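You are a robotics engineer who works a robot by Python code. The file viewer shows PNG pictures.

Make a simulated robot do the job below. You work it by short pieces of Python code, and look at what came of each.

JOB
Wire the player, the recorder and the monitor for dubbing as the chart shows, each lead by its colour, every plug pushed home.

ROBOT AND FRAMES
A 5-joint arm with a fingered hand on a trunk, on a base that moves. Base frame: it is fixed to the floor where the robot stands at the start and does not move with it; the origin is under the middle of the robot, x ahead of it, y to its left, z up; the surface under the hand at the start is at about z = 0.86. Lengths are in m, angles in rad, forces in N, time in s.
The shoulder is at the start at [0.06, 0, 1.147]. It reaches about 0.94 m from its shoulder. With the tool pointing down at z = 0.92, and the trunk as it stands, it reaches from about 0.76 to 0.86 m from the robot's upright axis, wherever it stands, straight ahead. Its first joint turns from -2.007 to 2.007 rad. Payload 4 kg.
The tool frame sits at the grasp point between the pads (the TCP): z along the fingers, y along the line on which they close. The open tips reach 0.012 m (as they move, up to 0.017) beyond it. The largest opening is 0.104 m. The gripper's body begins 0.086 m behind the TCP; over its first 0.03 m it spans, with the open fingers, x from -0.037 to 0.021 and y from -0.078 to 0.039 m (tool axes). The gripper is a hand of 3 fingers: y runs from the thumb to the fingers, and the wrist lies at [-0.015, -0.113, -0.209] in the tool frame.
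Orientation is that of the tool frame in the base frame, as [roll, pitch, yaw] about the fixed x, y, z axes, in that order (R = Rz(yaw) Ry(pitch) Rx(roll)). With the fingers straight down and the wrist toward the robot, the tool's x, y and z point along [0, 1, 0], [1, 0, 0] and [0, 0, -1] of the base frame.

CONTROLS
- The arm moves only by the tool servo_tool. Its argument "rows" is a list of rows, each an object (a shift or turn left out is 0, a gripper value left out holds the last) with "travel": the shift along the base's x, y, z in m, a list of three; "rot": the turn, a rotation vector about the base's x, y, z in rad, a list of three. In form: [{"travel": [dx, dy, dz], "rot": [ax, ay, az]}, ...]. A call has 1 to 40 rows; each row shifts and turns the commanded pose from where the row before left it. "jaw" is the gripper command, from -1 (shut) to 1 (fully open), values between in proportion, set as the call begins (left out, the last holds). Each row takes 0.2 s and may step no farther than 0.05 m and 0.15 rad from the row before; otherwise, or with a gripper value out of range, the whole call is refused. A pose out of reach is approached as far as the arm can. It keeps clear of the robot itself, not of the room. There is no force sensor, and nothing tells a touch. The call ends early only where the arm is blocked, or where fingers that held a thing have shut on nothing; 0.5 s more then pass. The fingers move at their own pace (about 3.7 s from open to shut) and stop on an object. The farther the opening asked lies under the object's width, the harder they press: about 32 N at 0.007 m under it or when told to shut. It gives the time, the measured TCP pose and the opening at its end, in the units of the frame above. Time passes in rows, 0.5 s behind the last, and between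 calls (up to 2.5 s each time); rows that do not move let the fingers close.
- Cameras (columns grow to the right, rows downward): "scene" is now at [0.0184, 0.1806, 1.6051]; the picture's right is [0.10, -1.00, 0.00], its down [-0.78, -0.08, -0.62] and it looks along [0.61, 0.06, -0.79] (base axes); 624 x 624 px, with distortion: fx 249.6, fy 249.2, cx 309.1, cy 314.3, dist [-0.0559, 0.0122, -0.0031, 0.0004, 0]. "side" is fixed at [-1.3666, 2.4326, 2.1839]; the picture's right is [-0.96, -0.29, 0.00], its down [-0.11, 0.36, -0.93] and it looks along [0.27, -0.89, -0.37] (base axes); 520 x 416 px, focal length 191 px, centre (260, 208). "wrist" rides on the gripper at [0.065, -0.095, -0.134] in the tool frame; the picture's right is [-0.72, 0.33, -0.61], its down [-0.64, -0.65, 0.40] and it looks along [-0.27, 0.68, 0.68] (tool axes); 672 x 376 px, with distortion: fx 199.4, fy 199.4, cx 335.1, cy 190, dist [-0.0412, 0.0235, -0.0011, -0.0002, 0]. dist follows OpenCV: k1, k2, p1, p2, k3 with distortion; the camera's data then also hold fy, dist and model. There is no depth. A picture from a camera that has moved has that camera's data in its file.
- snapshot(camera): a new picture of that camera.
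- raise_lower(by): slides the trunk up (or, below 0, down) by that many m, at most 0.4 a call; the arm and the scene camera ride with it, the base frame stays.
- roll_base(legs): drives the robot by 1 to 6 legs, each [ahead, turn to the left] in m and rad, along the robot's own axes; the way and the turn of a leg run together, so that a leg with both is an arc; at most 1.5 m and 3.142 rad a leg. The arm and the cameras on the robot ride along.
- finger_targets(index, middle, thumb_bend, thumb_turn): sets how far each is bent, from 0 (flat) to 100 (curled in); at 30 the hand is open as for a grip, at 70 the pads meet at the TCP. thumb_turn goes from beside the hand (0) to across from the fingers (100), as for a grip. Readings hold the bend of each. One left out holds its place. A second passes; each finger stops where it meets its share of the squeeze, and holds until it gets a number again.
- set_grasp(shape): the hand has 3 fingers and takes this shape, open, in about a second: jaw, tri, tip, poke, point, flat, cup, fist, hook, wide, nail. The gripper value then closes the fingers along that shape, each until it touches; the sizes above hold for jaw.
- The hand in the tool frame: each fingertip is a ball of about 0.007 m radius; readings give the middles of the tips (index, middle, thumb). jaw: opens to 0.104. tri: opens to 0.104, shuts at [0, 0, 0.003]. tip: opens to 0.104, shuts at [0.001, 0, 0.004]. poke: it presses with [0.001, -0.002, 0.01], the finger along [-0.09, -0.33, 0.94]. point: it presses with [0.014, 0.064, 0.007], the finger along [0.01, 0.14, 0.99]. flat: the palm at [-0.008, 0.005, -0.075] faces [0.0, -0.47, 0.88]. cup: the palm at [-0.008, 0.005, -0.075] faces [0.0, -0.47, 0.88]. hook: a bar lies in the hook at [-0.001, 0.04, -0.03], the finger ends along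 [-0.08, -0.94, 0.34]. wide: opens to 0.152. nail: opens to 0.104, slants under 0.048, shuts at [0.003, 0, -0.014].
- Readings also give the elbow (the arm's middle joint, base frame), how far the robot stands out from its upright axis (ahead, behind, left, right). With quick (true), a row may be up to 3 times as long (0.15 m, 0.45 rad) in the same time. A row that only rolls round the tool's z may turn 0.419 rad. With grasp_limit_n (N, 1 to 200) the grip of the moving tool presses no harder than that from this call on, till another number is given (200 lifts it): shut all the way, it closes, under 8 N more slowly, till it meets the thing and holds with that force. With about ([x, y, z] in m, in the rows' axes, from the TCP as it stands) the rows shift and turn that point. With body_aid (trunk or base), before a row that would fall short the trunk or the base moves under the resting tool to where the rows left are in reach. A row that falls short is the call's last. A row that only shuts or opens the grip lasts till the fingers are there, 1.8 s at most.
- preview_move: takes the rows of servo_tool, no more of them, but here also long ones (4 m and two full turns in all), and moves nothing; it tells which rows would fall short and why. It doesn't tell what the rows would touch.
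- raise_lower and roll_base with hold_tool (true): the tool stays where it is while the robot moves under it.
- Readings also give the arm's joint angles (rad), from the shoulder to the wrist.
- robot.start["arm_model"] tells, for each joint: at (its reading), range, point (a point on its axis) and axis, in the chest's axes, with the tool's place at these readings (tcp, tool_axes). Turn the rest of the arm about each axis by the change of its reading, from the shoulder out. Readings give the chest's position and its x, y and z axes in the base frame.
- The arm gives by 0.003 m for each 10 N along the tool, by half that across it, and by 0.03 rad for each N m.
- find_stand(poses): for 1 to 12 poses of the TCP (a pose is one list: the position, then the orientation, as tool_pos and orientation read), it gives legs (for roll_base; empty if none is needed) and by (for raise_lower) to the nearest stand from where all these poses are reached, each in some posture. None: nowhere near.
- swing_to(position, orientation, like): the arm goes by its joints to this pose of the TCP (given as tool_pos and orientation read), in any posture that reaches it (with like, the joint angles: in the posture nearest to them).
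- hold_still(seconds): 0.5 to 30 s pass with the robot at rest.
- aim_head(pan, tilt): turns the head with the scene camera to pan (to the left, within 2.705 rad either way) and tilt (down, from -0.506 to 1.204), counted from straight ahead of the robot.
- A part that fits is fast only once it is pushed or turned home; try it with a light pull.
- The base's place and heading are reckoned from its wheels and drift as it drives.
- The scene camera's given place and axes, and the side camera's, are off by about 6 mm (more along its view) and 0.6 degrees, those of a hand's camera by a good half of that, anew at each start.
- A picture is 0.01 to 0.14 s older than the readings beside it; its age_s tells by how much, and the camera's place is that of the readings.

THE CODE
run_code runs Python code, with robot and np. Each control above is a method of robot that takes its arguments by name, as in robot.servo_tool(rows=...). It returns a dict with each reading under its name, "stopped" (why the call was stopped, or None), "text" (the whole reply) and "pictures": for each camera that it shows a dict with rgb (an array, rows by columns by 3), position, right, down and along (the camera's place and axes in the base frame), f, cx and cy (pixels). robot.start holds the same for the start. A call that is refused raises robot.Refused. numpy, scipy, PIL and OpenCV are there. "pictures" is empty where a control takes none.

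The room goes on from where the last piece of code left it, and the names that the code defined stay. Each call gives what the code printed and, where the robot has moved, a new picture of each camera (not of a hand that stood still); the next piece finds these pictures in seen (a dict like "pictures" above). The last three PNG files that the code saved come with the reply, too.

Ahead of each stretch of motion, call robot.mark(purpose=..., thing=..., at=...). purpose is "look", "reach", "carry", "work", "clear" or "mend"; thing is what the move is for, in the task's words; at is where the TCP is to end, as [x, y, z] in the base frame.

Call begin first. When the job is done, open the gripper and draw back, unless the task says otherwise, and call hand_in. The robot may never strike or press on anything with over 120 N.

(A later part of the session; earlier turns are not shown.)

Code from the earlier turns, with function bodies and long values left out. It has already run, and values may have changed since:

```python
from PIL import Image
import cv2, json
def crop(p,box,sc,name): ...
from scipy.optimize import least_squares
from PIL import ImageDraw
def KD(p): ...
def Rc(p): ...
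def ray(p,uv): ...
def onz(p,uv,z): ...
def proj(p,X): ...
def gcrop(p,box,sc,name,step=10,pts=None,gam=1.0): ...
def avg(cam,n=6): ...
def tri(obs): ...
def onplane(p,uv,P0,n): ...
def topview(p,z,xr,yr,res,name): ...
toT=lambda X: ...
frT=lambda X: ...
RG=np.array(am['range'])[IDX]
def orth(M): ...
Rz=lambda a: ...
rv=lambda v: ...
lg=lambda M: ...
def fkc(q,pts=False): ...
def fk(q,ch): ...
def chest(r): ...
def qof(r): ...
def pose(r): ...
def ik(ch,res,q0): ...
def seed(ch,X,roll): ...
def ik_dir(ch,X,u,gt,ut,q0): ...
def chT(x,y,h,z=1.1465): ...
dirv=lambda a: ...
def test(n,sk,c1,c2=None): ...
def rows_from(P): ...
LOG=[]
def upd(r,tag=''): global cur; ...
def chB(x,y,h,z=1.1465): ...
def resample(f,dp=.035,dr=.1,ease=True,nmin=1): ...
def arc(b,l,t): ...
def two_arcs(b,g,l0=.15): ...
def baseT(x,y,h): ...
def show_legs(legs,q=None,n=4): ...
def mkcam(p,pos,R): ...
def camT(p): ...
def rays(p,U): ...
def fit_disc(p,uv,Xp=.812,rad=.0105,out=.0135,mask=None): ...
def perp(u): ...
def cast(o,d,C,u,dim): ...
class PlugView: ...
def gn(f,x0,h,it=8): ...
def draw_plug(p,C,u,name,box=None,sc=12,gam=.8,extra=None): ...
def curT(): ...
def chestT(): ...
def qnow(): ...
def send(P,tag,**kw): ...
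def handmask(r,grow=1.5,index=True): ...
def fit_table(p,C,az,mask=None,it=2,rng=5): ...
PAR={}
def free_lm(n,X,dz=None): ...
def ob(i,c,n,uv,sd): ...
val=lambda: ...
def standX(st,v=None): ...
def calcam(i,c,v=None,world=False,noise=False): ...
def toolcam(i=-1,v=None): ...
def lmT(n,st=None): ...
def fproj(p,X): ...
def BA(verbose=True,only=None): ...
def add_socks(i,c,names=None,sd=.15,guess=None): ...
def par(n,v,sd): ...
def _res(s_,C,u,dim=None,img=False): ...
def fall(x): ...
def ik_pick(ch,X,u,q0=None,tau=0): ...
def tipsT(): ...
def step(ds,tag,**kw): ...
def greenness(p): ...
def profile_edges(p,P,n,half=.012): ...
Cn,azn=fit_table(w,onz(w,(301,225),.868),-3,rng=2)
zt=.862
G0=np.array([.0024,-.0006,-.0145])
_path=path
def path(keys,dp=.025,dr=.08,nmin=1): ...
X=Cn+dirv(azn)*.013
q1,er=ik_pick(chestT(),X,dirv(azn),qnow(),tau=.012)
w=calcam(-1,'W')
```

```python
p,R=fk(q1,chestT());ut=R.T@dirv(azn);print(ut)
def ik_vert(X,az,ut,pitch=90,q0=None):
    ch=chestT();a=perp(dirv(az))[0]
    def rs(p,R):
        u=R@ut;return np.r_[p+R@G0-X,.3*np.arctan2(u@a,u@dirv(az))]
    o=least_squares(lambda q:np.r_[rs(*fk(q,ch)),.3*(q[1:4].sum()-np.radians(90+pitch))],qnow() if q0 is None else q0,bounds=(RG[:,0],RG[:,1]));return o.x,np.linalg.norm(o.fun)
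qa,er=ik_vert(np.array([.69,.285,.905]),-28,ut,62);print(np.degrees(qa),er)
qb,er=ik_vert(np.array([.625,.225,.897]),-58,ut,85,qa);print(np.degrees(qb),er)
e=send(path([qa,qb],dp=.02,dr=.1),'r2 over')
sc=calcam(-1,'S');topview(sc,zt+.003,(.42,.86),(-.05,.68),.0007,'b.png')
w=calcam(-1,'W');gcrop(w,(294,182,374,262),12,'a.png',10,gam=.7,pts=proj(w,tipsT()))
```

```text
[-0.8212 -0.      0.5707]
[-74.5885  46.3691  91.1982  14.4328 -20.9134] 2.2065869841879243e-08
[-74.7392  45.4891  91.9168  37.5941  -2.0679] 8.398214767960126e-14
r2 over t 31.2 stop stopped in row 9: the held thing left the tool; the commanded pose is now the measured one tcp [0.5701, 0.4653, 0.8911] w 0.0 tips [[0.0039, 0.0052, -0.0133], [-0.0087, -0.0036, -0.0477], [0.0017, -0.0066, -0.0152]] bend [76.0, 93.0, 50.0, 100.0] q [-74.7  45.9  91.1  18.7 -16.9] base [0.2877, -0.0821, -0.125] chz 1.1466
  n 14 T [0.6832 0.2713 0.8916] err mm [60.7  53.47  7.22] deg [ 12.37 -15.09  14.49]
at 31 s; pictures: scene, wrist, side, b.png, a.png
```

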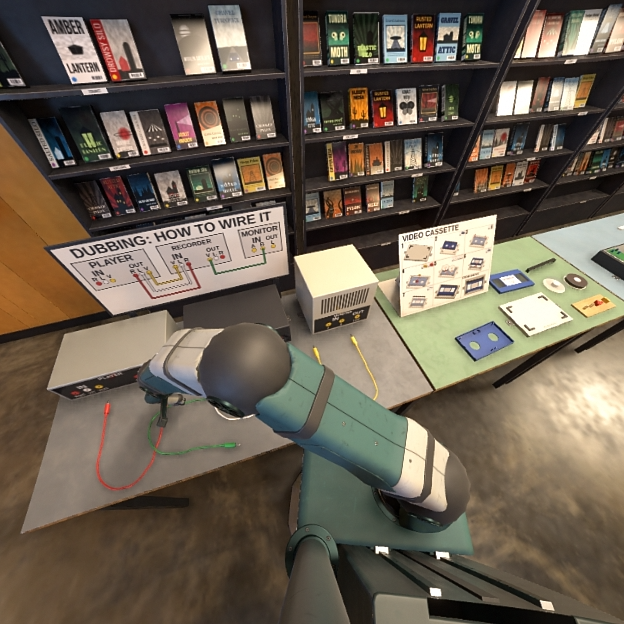

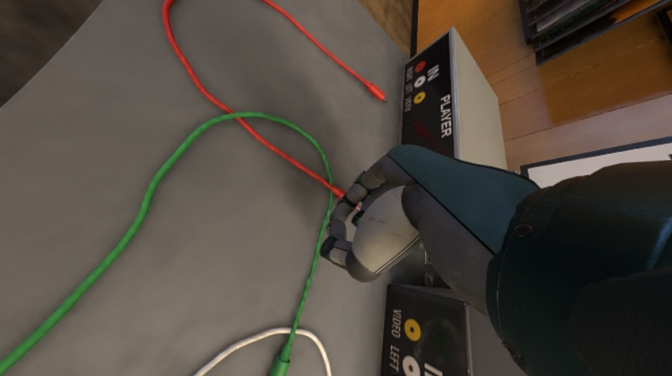

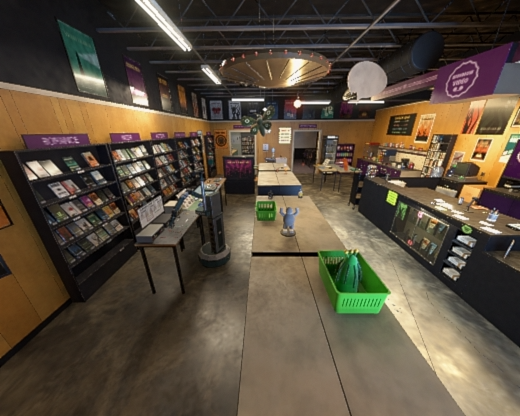

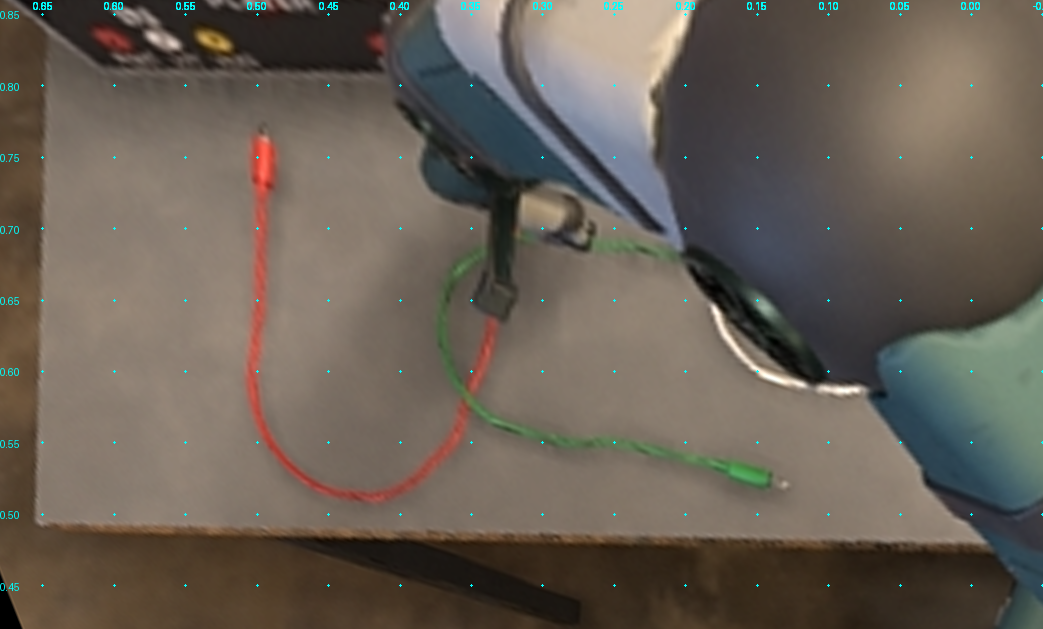

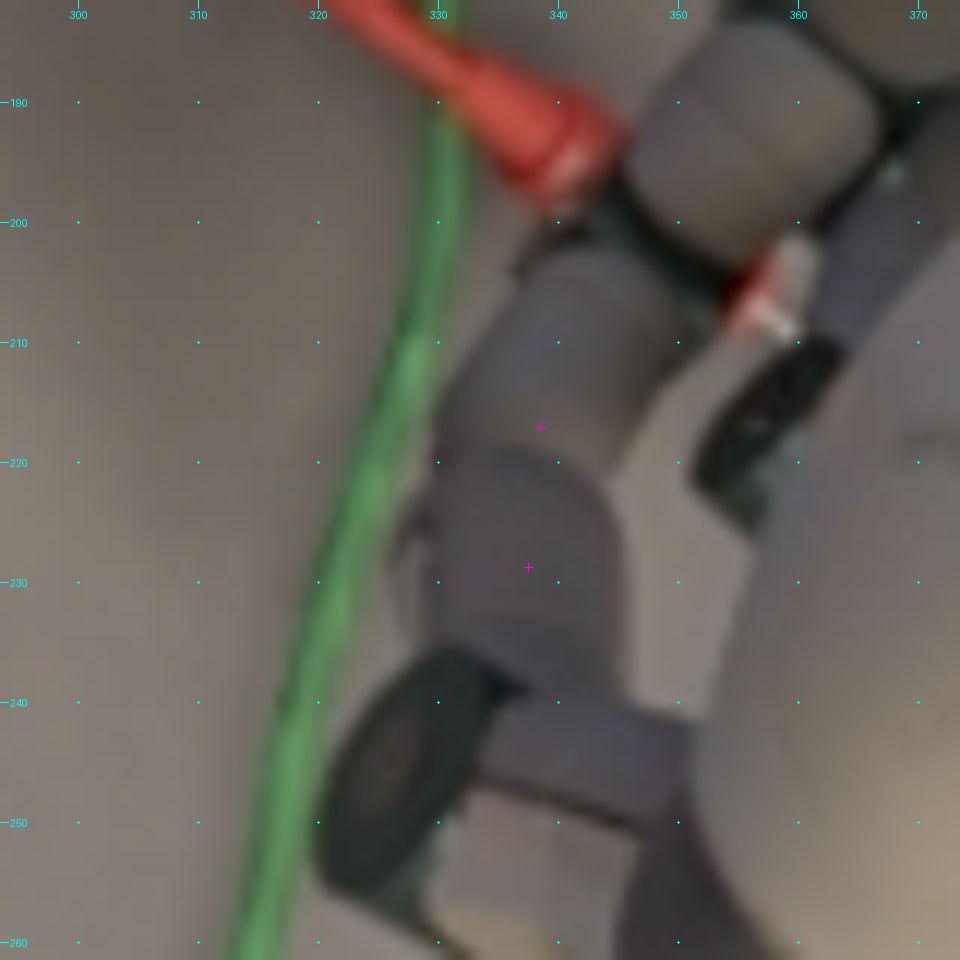

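```python
for i,e in enumerate(LOG):print(i,e['tag'],end='; ')
print()
w=calcam(-1,'W');print({n:proj(w,lmT(n)).round(1) for n in('iR','iL','iV','rV','rL')})
add_socks(-1,'W',['iR','iL','iV','rV','rL'])
for i in(9,10,12):add_socks(i,'W',['pV'])
BA(5)
tc=toolcam(12)
for y in(-.004,-.002,0):print(onplane(tc,(330.4,215.3),np.array([0,y,0]),np.array([0,1.,0])))
w=calcam(-1,'W');gcrop(w,(170,270,490,376),4,'a.png',10,gam=.7)
gcrop(w,(350,20,500,160),6,'b.png',10,gam=.7)
ims=[Image.fromarray((255*(LOG[i]['W']['rgb'][195:255,312:357]/255.)**.6).astype(np.uint8)).resize((450,600),Image.BICUBIC) for i in(10,11,12)]
o=Image.new('RGB',(1350,600));[o.paste(im,(450*k,0)) for k,im in enumerate(ims)];o.save('c.png')
```

```text
0 start; 1 swing; 2 rollA; 3 r2 pre; 4 r2 down; 5 r2 centre; 6 r2 shut; 7 r2 up; 8 nail; 9 nail narrow; 10 r2 nail down; 11 r2 nail shut; 12 r2 lift; 13 r2 over; 
{'iR': array([419.6,  65.1]), 'iL': array([419.3,  80. ]), 'iV': array([419.,  96.]), 'rV': array([412.2, 329.2]), 'rL': array([411.1, 368.2])}
  note 12 W pV [351.4 292.3] [350.7 293. ] [9.63 0.68 8.87]
13 W {'iR': [0.1, -0.1], 'iL': [-0.0, 0.0], 'iV': [-0.1, -0.0], 'rV': [-0.0, -0.1], 'rL': [0.0, 0.1]}
9 W {'pV': [0.1, 0.0]}
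10 W {'pV': [-0.0, -0.1]}
12 W {'pV': [0.1, -0.0]}
tips [[0.9, 0.3], [-0.7, 0.0], [1.1, -1.6], [0.1, -0.0], [1.4, -0.2]]
cost 59.0 134 | dW0 -0.3±0.5, wW0 6.0±1.9, dW1 1.1±0.5, wW1 2.3±2.3, dW2 -6.4±0.8, wW2 7.9±1.4, zt 862.6±0.7, zs 900.2±0.5, dXr -0.2±0.6, dXm -0.7±1.2, sp 34.0±0.1, YrL 162.7±0.6, YoL -19.8±1.0, st1x 12.1±0.8, st1y 9.6±0.7, st1a 20.2±2.4, dXf 1.3±0.6
[ 0.0145 -0.004  -0.0194]
[ 0.0134 -0.002  -0.0169]
[ 0.0123  0.     -0.0144]
at 31 s; pictures: a.png, b.png, c.png
```

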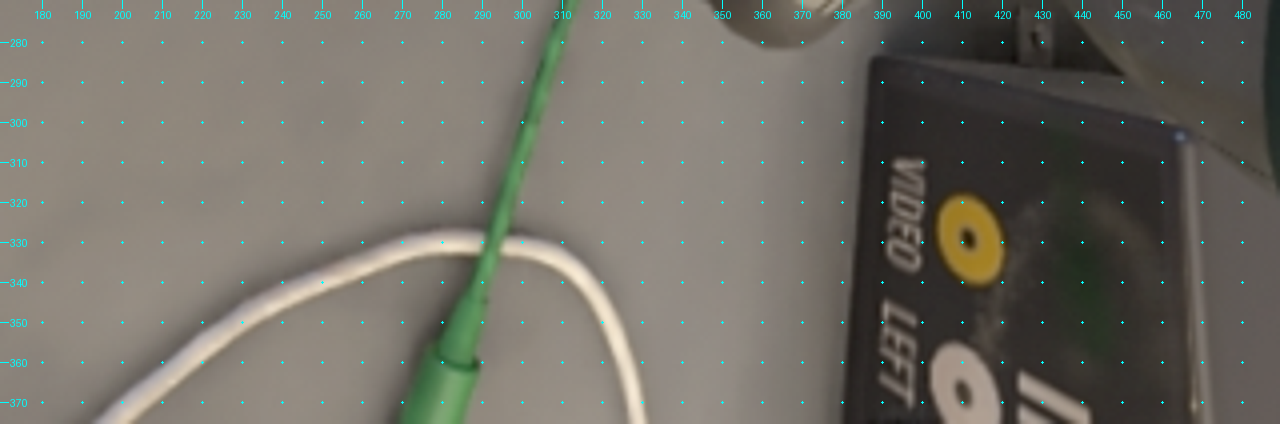

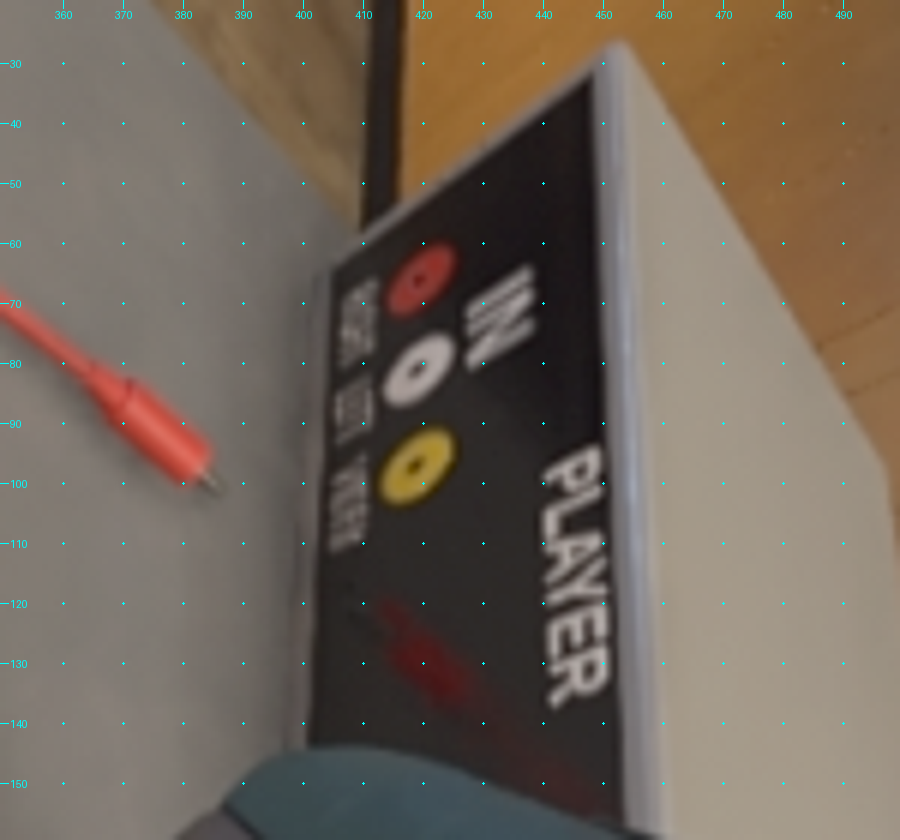

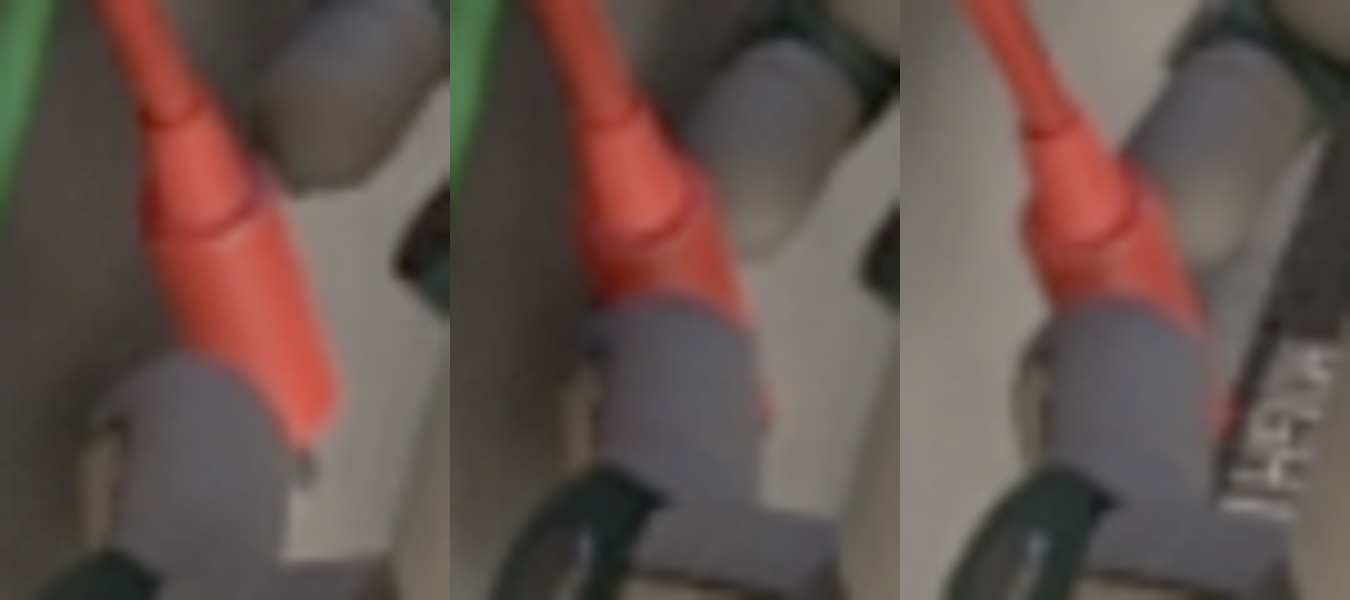

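```python
zt=val()['zt'];w=calcam(-1,'W')
A=onz(w,(339.5,193.5),zt+.0075);B=onz(w,(360,209.5),zt+.005);print(A,B,np.linalg.norm(A-B));az=np.degrees(np.arctan2(*(B-A)[1::-1]));print(az)
def ik_th(X,th=0,tau=0,q0=None,ch=None):
    # th: lean of the fingers toward the tool's -x, in degrees
    ch=ch or chestT()
    return ik(ch,lambda p,R:np.r_[p+R@G0-X,.3*(R[2,0]+np.sin(np.radians(th))),.3*(R[2,1]+np.sin(tau))],seed(ch,X,0) if q0 is None else q0)
def azof(u): return np.degrees(np.arctan2(u[1],u[0]))
X=A+dirv(az)*.012;X[2]=zt+.034
q1,er=ik_th(X,3);print(np.degrees(q1),er,azof(-fk(q1,chestT())[1][:,0]))
robot.mark(purpose='mend',thing='red lead, right plug',at=frT(np.r_[X[:2],zt-.004]).tolist())
e=send(path([q1],dp=.012,dr=.06),'r2 pre2',jaw=-.5,grasp_limit_n=20)
w=calcam(-1,'W');gcrop(w,(280,182,380,272),10,'a.png',10,gam=.7,pts=proj(w,np.vstack([tipsT(),A,B])))
```

```text
[0.7028 0.3144 0.8701] [0.738  0.3054 0.8676] 0.036428633963069994
-14.350799663456186
[-73.7019  49.3987  90.4835   3.0052  -4.9729] 9.460133698481927e-15 -36.931779534189516
r2 pre2 t 33.1 stop None tcp [0.5904, 0.5124, 0.8815] w 0.0255 tips [[0.0014, 0.02, -0.0129], [-0.0085, -0.0041, -0.0471], [0.0015, -0.0208, -0.0147]] bend [71.0, 93.0, 50.0, 100.0] q [-73.9  49.5  90.4   3.1  -4.6] base [0.2877, -0.0821, -0.125] chz 1.1466
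  n 7 T [0.717  0.3086 0.8811] err mm [-0.34 -1.4  -1.18] deg [0.2  0.2  0.03]
at 33 s; pictures: scene, wrist, side, a.png
```

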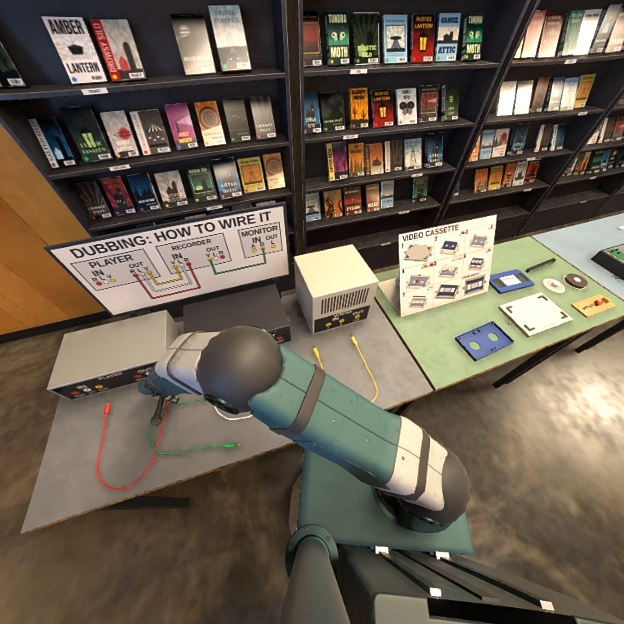

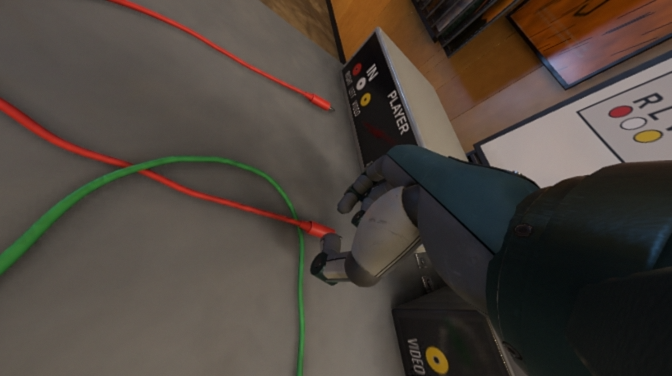

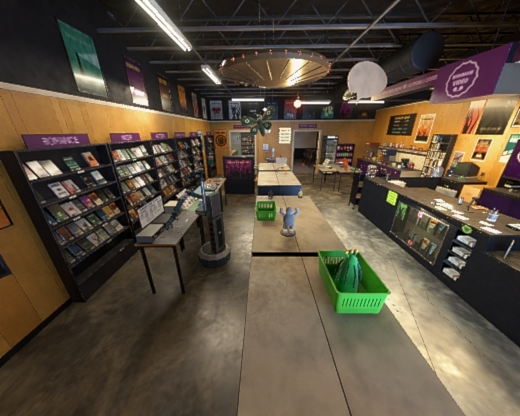

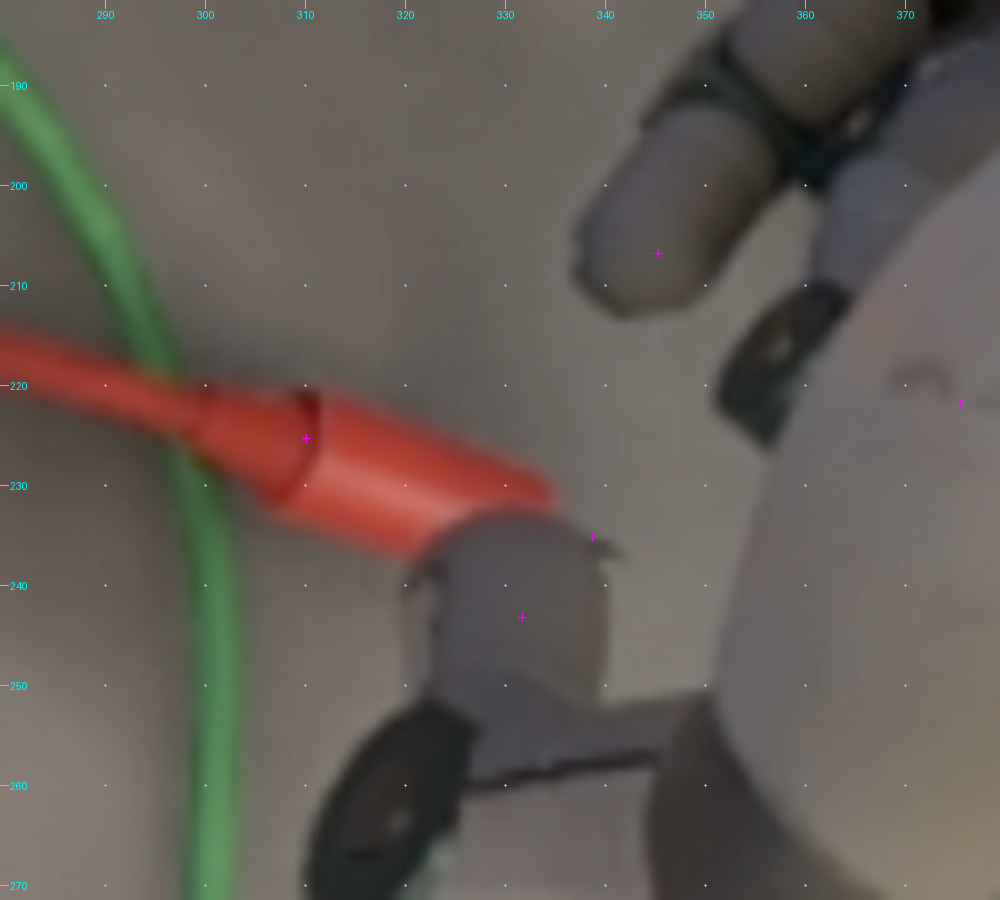

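```python
add_socks(-1,'W',['iR','iL','iV','rV']);BA(1)
zt=val()['zt'];w=calcam(-1,'W')
A=onz(w,(307.7,226.3),zt+.006);B=onz(w,(341,237),zt+.006);az=azof(B-A);print(A,B,np.linalg.norm(A-B),az)
X=A+dirv(az)*.013;X[2]=zt+.0078
q1,er=ik_th(X,4,tau=-.005);print(np.degrees(q1),er,azof(-fk(q1,chestT())[1][:,0]))
e=send(path([q1],dp=.009),'r2 down2');print(tipsT())
def strip(ids,name,box=(305,190,365,260),sc=7,gam=.6):
    ims=[Image.fromarray((255*(LOG[i]['W']['rgb']/255.)**gam).astype(np.uint8)).crop(box).resize(((box[2]-box[0])*sc,(box[3]-box[1])*sc),Image.BICUBIC) for i in ids]
    o=Image.new('RGB',(ims[0].width*len(ims),ims[0].height));[o.paste(im,(im.width*k,0)) for k,im in enumerate(ims)];o.save(name)
dz=(curT()[0]-e['goal'][0])[2]
if .0003<dz<.004:
    step([[0,0,0]],'r2 shut2',jaw=-1,grasp_limit_n=5);print(tipsT())
strip([-2,-1],'a.png',sc=10)
```

```text
note 14 W rV [436.5 357. ] [436.1 359.5] [9.65 0.71 5.39]
14 W {'iR': [0.0, -0.1], 'iL': [-0.1, 0.0], 'iV': [-0.1, -0.1], 'rV': [0.1, -0.1]}
tips [[1.2, 0.4], [-0.4, 0.2], [1.5, -2.1], [0.4, -0.0], [1.7, -0.4]]
cost 81.7 142 | dW0 -0.1±0.5, wW0 7.0±1.8, dW1 1.2±0.5, wW1 0.1±2.2, dW2 -7.2±0.7, wW2 7.4±1.4, zt 862.8±0.7, zs 900.4±0.5, dXr -0.7±0.6, dXm -1.1±1.2, sp 33.9±0.1, YrL 163.0±0.6, YoL -19.0±1.0, st1x 12.8±0.7, st1y 10.5±0.6, st1a 18.1±2.3, dXf 1.4±0.6
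[0.7005 0.3138 0.8688] [0.7392 0.3033 0.8688] 0.0400828824967957 -15.142872016009415
[-73.8051  52.3091  90.2839  -0.077   -6.5771] 2.3668806996178366e-12 -35.569913514236674
r2 down2 t 34.4 stop None tcp [0.5886, 0.5097, 0.857] w 0.0255 tips [[0.0014, 0.02, -0.0129], [-0.0085, -0.0041, -0.0471], [0.0015, -0.0208, -0.0147]] bend [71.0, 93.0, 50.0, 100.0] q [-74.1  52.3  90.    0.3  -6.4] base [0.2877, -0.0821, -0.125] chz 1.1466
  n 4 T [0.7169 0.3097 0.8572] err mm [0.65 0.71 0.92] deg [0.12 0.14 0.26]
[[0.7265 0.3272 0.8701]
 [0.7187 0.303  0.9048]
 [0.7028 0.2941 0.8717]]
r2 shut2 t 35.9 stop None tcp [0.5886, 0.5097, 0.8572] w 0.0063 tips [[0.004, 0.01, -0.0129], [-0.0092, -0.0043, -0.0509], [0.003, -0.0123, -0.0145]] bend [75.0, 95.0, 50.0, 100.0] q [-74.1  52.3  90.    0.3  -6.4] base [0.2877, -0.0821, -0.125] chz 1.1466
  T [0.7168 0.3097 0.8575] moved mm [-0.08  0.07  0.23] deg [ 0.02 -0.01 -0.  ]
[[0.7186 0.3206 0.8701]
 [0.7189 0.3026 0.9088]
 [0.7064 0.3019 0.8717]]
at 36 s; pictures: scene, wrist, side, a.png
```

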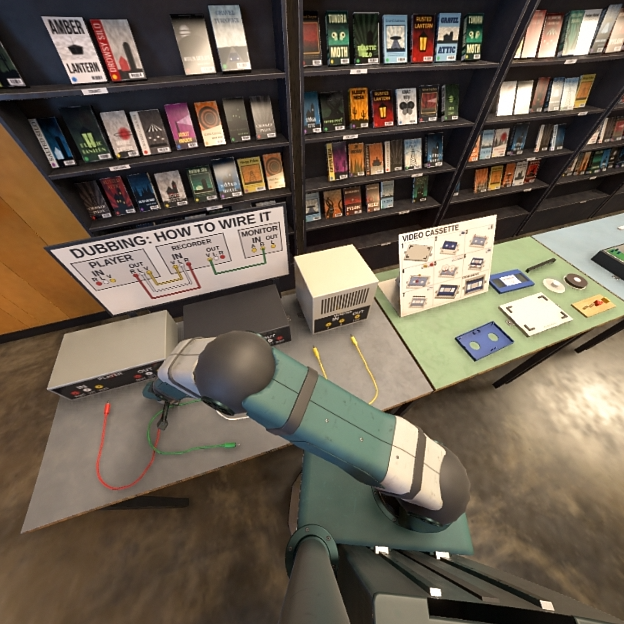

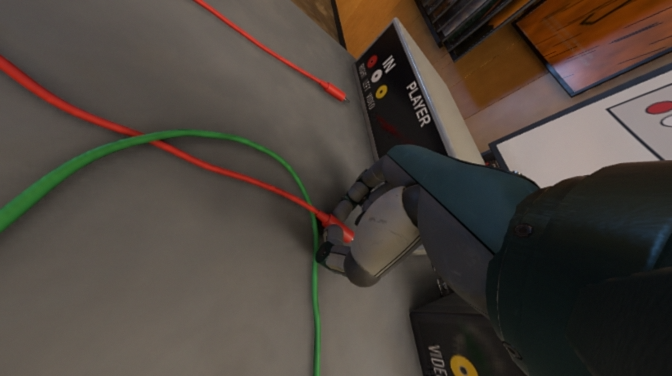

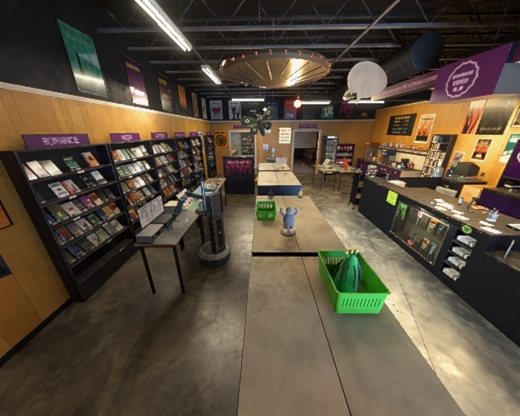

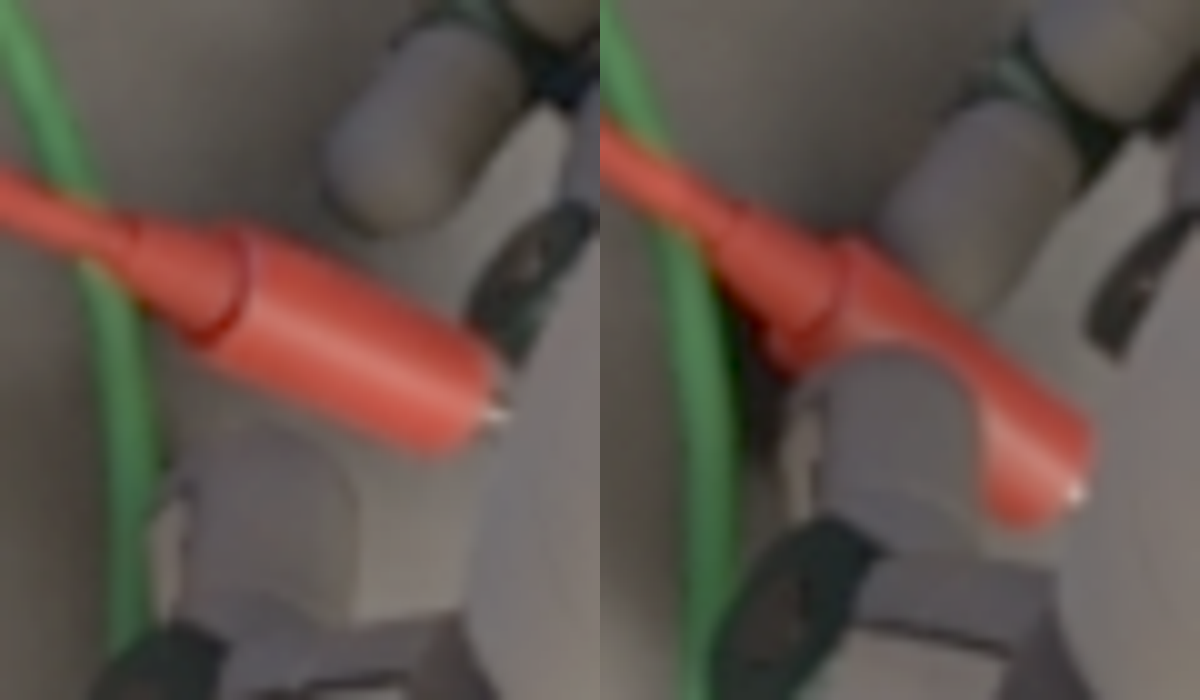

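```python
def cmd_tips():
    v=[]
    for d in(-.0004,-.0002,0,.0002,.0004):
        r=robot.preview_move(rows=[dict(travel=[d,d,d])]);v.append(np.array(r['fingertips at the last pose, as now bent (base frame)'])-d)
    return toT(np.mean(v,0))
def lag(): return ((tipsT()-cmd_tips())[[0,2]].mean(0)*1e3).round(2)
print(tipsT()-cmd_tips())
def inhand(i=-1,C=None,u=None,name='a.png',sx=-1,y=None):
    e=LOG[i];tc=toolcam(i);ft=np.array(e['r']['fingertips']);m=nailmask(e['r'])
    g=(ft[0]+ft[2])/2+[0,.0006,.002]
    if y is not None:g[1]=y
    def mk(x):
        u=np.array([sx*np.cos(np.radians(x[2])),np.tan(np.radians(x[3])),np.sin(np.radians(x[2]))]);u/=np.linalg.norm(u)
        return g+[0,0,x[1]*1e-3]-u*x[0]*1e-3,u
    x=np.array([11.,0,3,0]) if C is None else np.array(C,float)
    V=PlugView(tc,*mk(x),m,pad=6)
    x=min([x+[a,b,c,0] for a in(-4,-2,0,2,4) for b in(-1.5,0,1.5) for c in(-8,-4,0,4,8)],key=lambda x:np.sum(V.res(*mk(x))**2))
    yaw0=np.degrees(-sx*(ft[0][0]-ft[2][0])/(ft[0][1]-ft[2][1]))
    for k in range(2):
        V=PlugView(tc,*mk(x),m,pad=3);x,sd,rms=gn(lambda x:np.r_[V.res(*mk(x)),(x[3]-yaw0)*25],x,[.2,.2,.7,.7])
    C,u=mk(x);print('inhand',x.round(2),'yaw0',round(yaw0,1),'rms',round(rms,1),'C',C,'u',u,'tip',C+u*.04)
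    draw_plug(tc,C,u,name,box=(300,185,380,265),gam=.6,extra=proj(tc,ft[[0,2]]));return C,u
def nailmask(r,grow=1.5):
    m=np.zeros((376,672),np.uint8);ft=np.array(r['fingertips']);tc=toolcam(0)
    def cap(a,b,ra,rb):
        for t in np.linspace(0,1,14):
            X=a+(b-a)*t;rr=(ra+(rb-ra)*t)*199.4/((X-tc['position'])@tc['along'])+grow;uv=proj(tc,X);cv2.circle(m,(int(uv[0]*8),int(uv[1]*8)),int(rr*8),1,-1,8,3)
    k=ft[2]+[0,-.021,-.0105];cap(ft[2],k,.0083,.009);cap(k,np.array([0,-.039,-.05]),.0115,.009)
    cv2.fillPoly(m,[np.array([(344,260),(349,248),(351,231),(358,214),(370,198),(385,152),(400,141),(450,152),(671,150),(671,375),(490,375),(480,312),(440,282),(416,248),(378,285),(362,291),(347,282)])],1)
    return m>0
Ch,uh=inhand()
p,R=curT();print(p+R@Ch,R@uh,azof(R@uh))
tc=toolcam(15);ft=np.array(LOG[15]['r']['fingertips'])
def draw_balls(i,name,box=(310,190,365,260),sc=14):
    tc=toolcam(i);ft=np.array(LOG[i]['r']['fingertips']);gcrop(tc,box,sc,name,5,gam=.6);im=Image.open(name);d=ImageDraw.Draw(im)
    for X,r in((ft[0],.0067),(ft[2],.008)):
        c=(proj(tc,X)-box[:2]+.5)*sc;rr=r*199.4/((X-tc['position'])@tc['along'])*sc;d.ellipse([c[0]-rr,c[1]-rr,c[0]+rr,c[1]+rr],outline=(0,255,255));print(proj(tc,X),rr/sc)
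    im.save(name)
draw_balls(14,'b.png');draw_balls(9,'c.png')
```

```text
[[ 0.0004 -0.0001 -0.0001]
 [ 0.0009 -0.002  -0.004 ]
 [ 0.001  -0.0008 -0.0003]]
inhand [8.39 4.32 1.48 3.09] yaw0 2.6 rms 4.7 C [ 0.0119 -0.001  -0.0076] u [-0.9982  0.0539  0.0258] tip [-0.0281  0.0012 -0.0066]
[0.7061 0.316  0.8642] [ 0.8454 -0.5326  0.0409] -32.211099277101496
[345.5508 206.9081] 7.246335451602242
[332.034 243.105] 10.284200177609227
[345.2213 207.9224] 7.332123207876516
[331.228  241.3424] 10.310406578774542
at 36 s; pictures: scene, wrist, side, a.png, b.png, c.png
```

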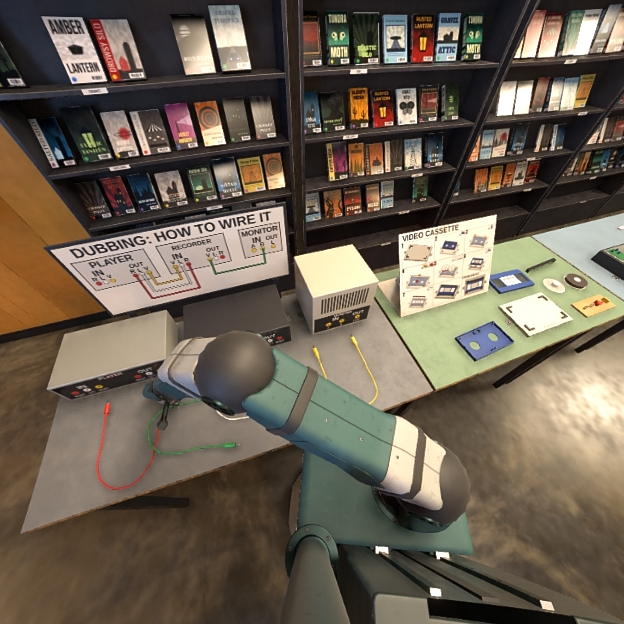

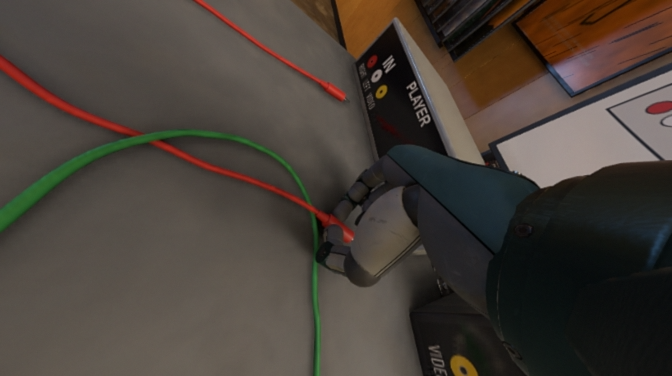

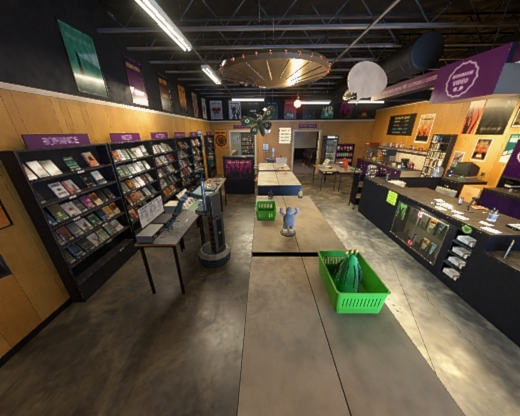

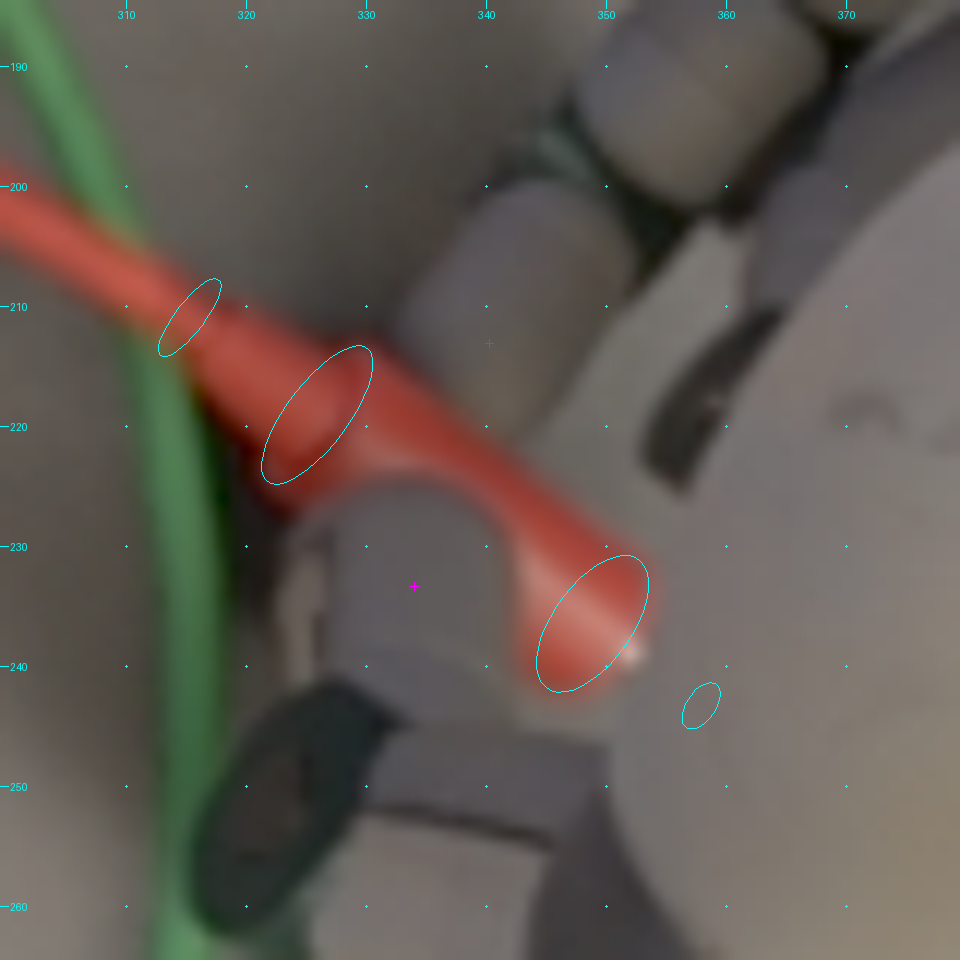

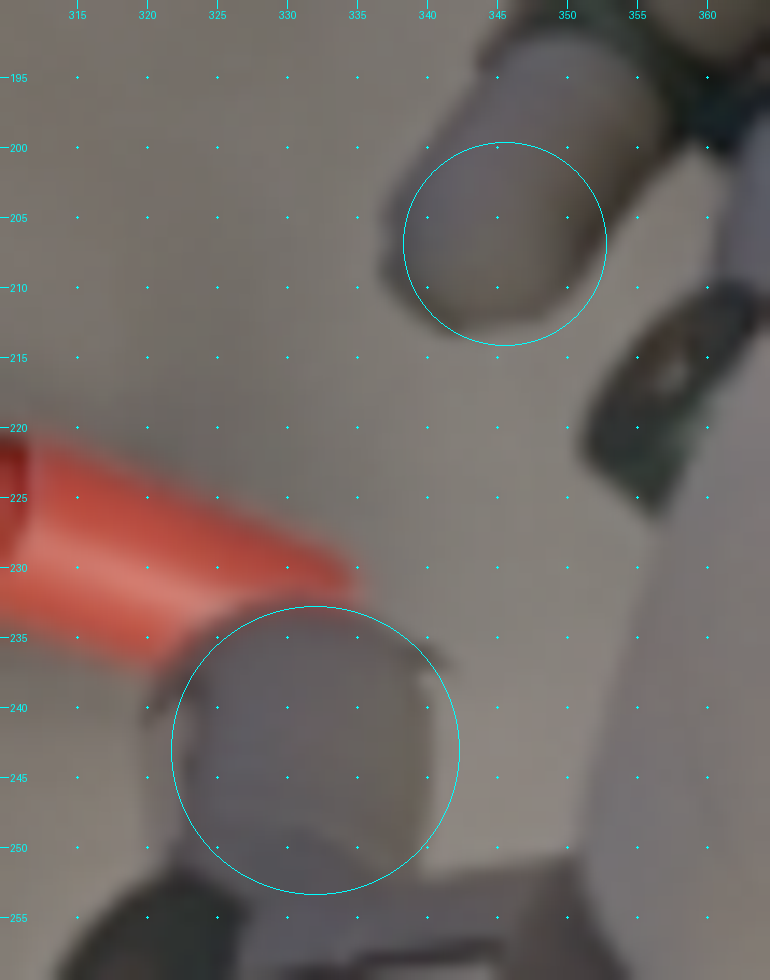

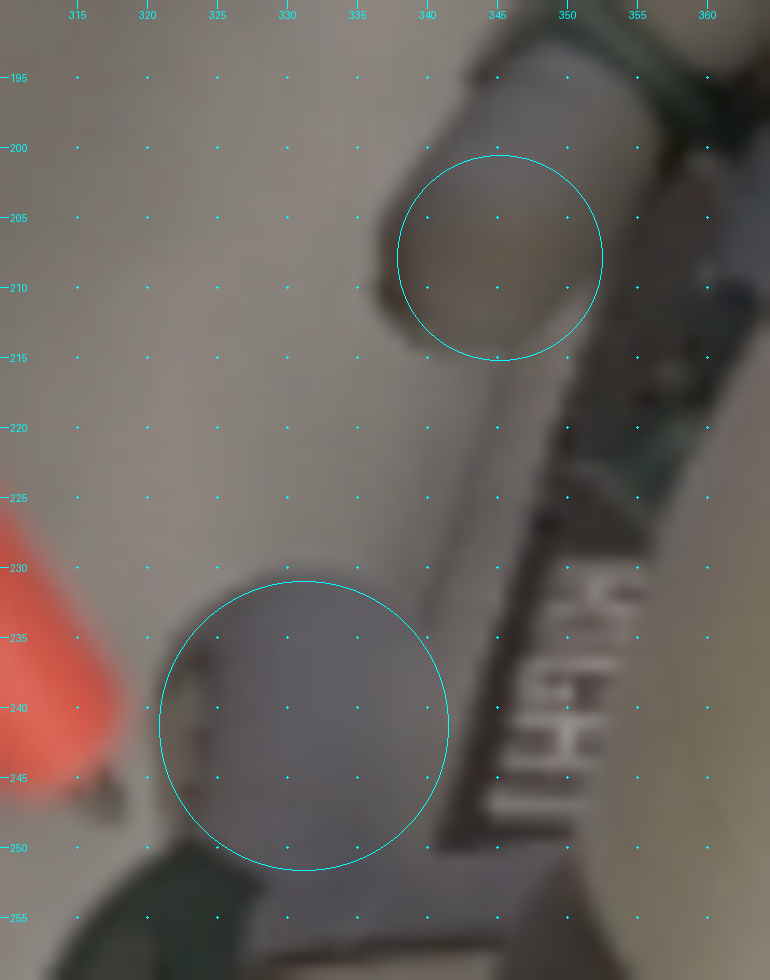

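```python
step([[0,0,-1.5],[0,0,-1]],'r2 seat');print(tipsT(),lag())
strip([-2,-1],'b.png',sc=10)
Ch,uh=inhand()
p,R=curT();print(p+R@Ch,R@uh,azof(R@uh))
```

```text
r2 seat t 37.1 stop None tcp [0.5906, 0.5115, 0.8554] w 0.0057 tips [[0.004, 0.01, -0.0129], [-0.0088, -0.0041, -0.056], [0.003, -0.0123, -0.0145]] bend [75.0, 99.0, 50.0, 100.0] q [-74.1  52.4  90.1   0.   -6.4] base [0.2877, -0.0821, -0.125] chz 1.1467
  T [0.7157 0.3098 0.8556] moved mm [-1.06  0.04 -1.8 ] deg [-0.05 -0.01  0.07]
[[0.7175 0.3207 0.8683]
 [0.7173 0.3033 0.9121]
 [0.7054 0.302  0.8698]] [-0.35 -0.39  0.37]
inhand [8.53 3.61 4.15 3.06] yaw0 2.6 rms 5.1 C [ 0.012  -0.001  -0.0087] u [-0.9959  0.0534  0.0723] tip [-0.0278  0.0011 -0.0058]
[0.7049 0.3162 0.8635] [ 0.8465 -0.5323 -0.0051] -32.16203521032669
at 37 s; pictures: scene, wrist, side, b.png, a.png
```

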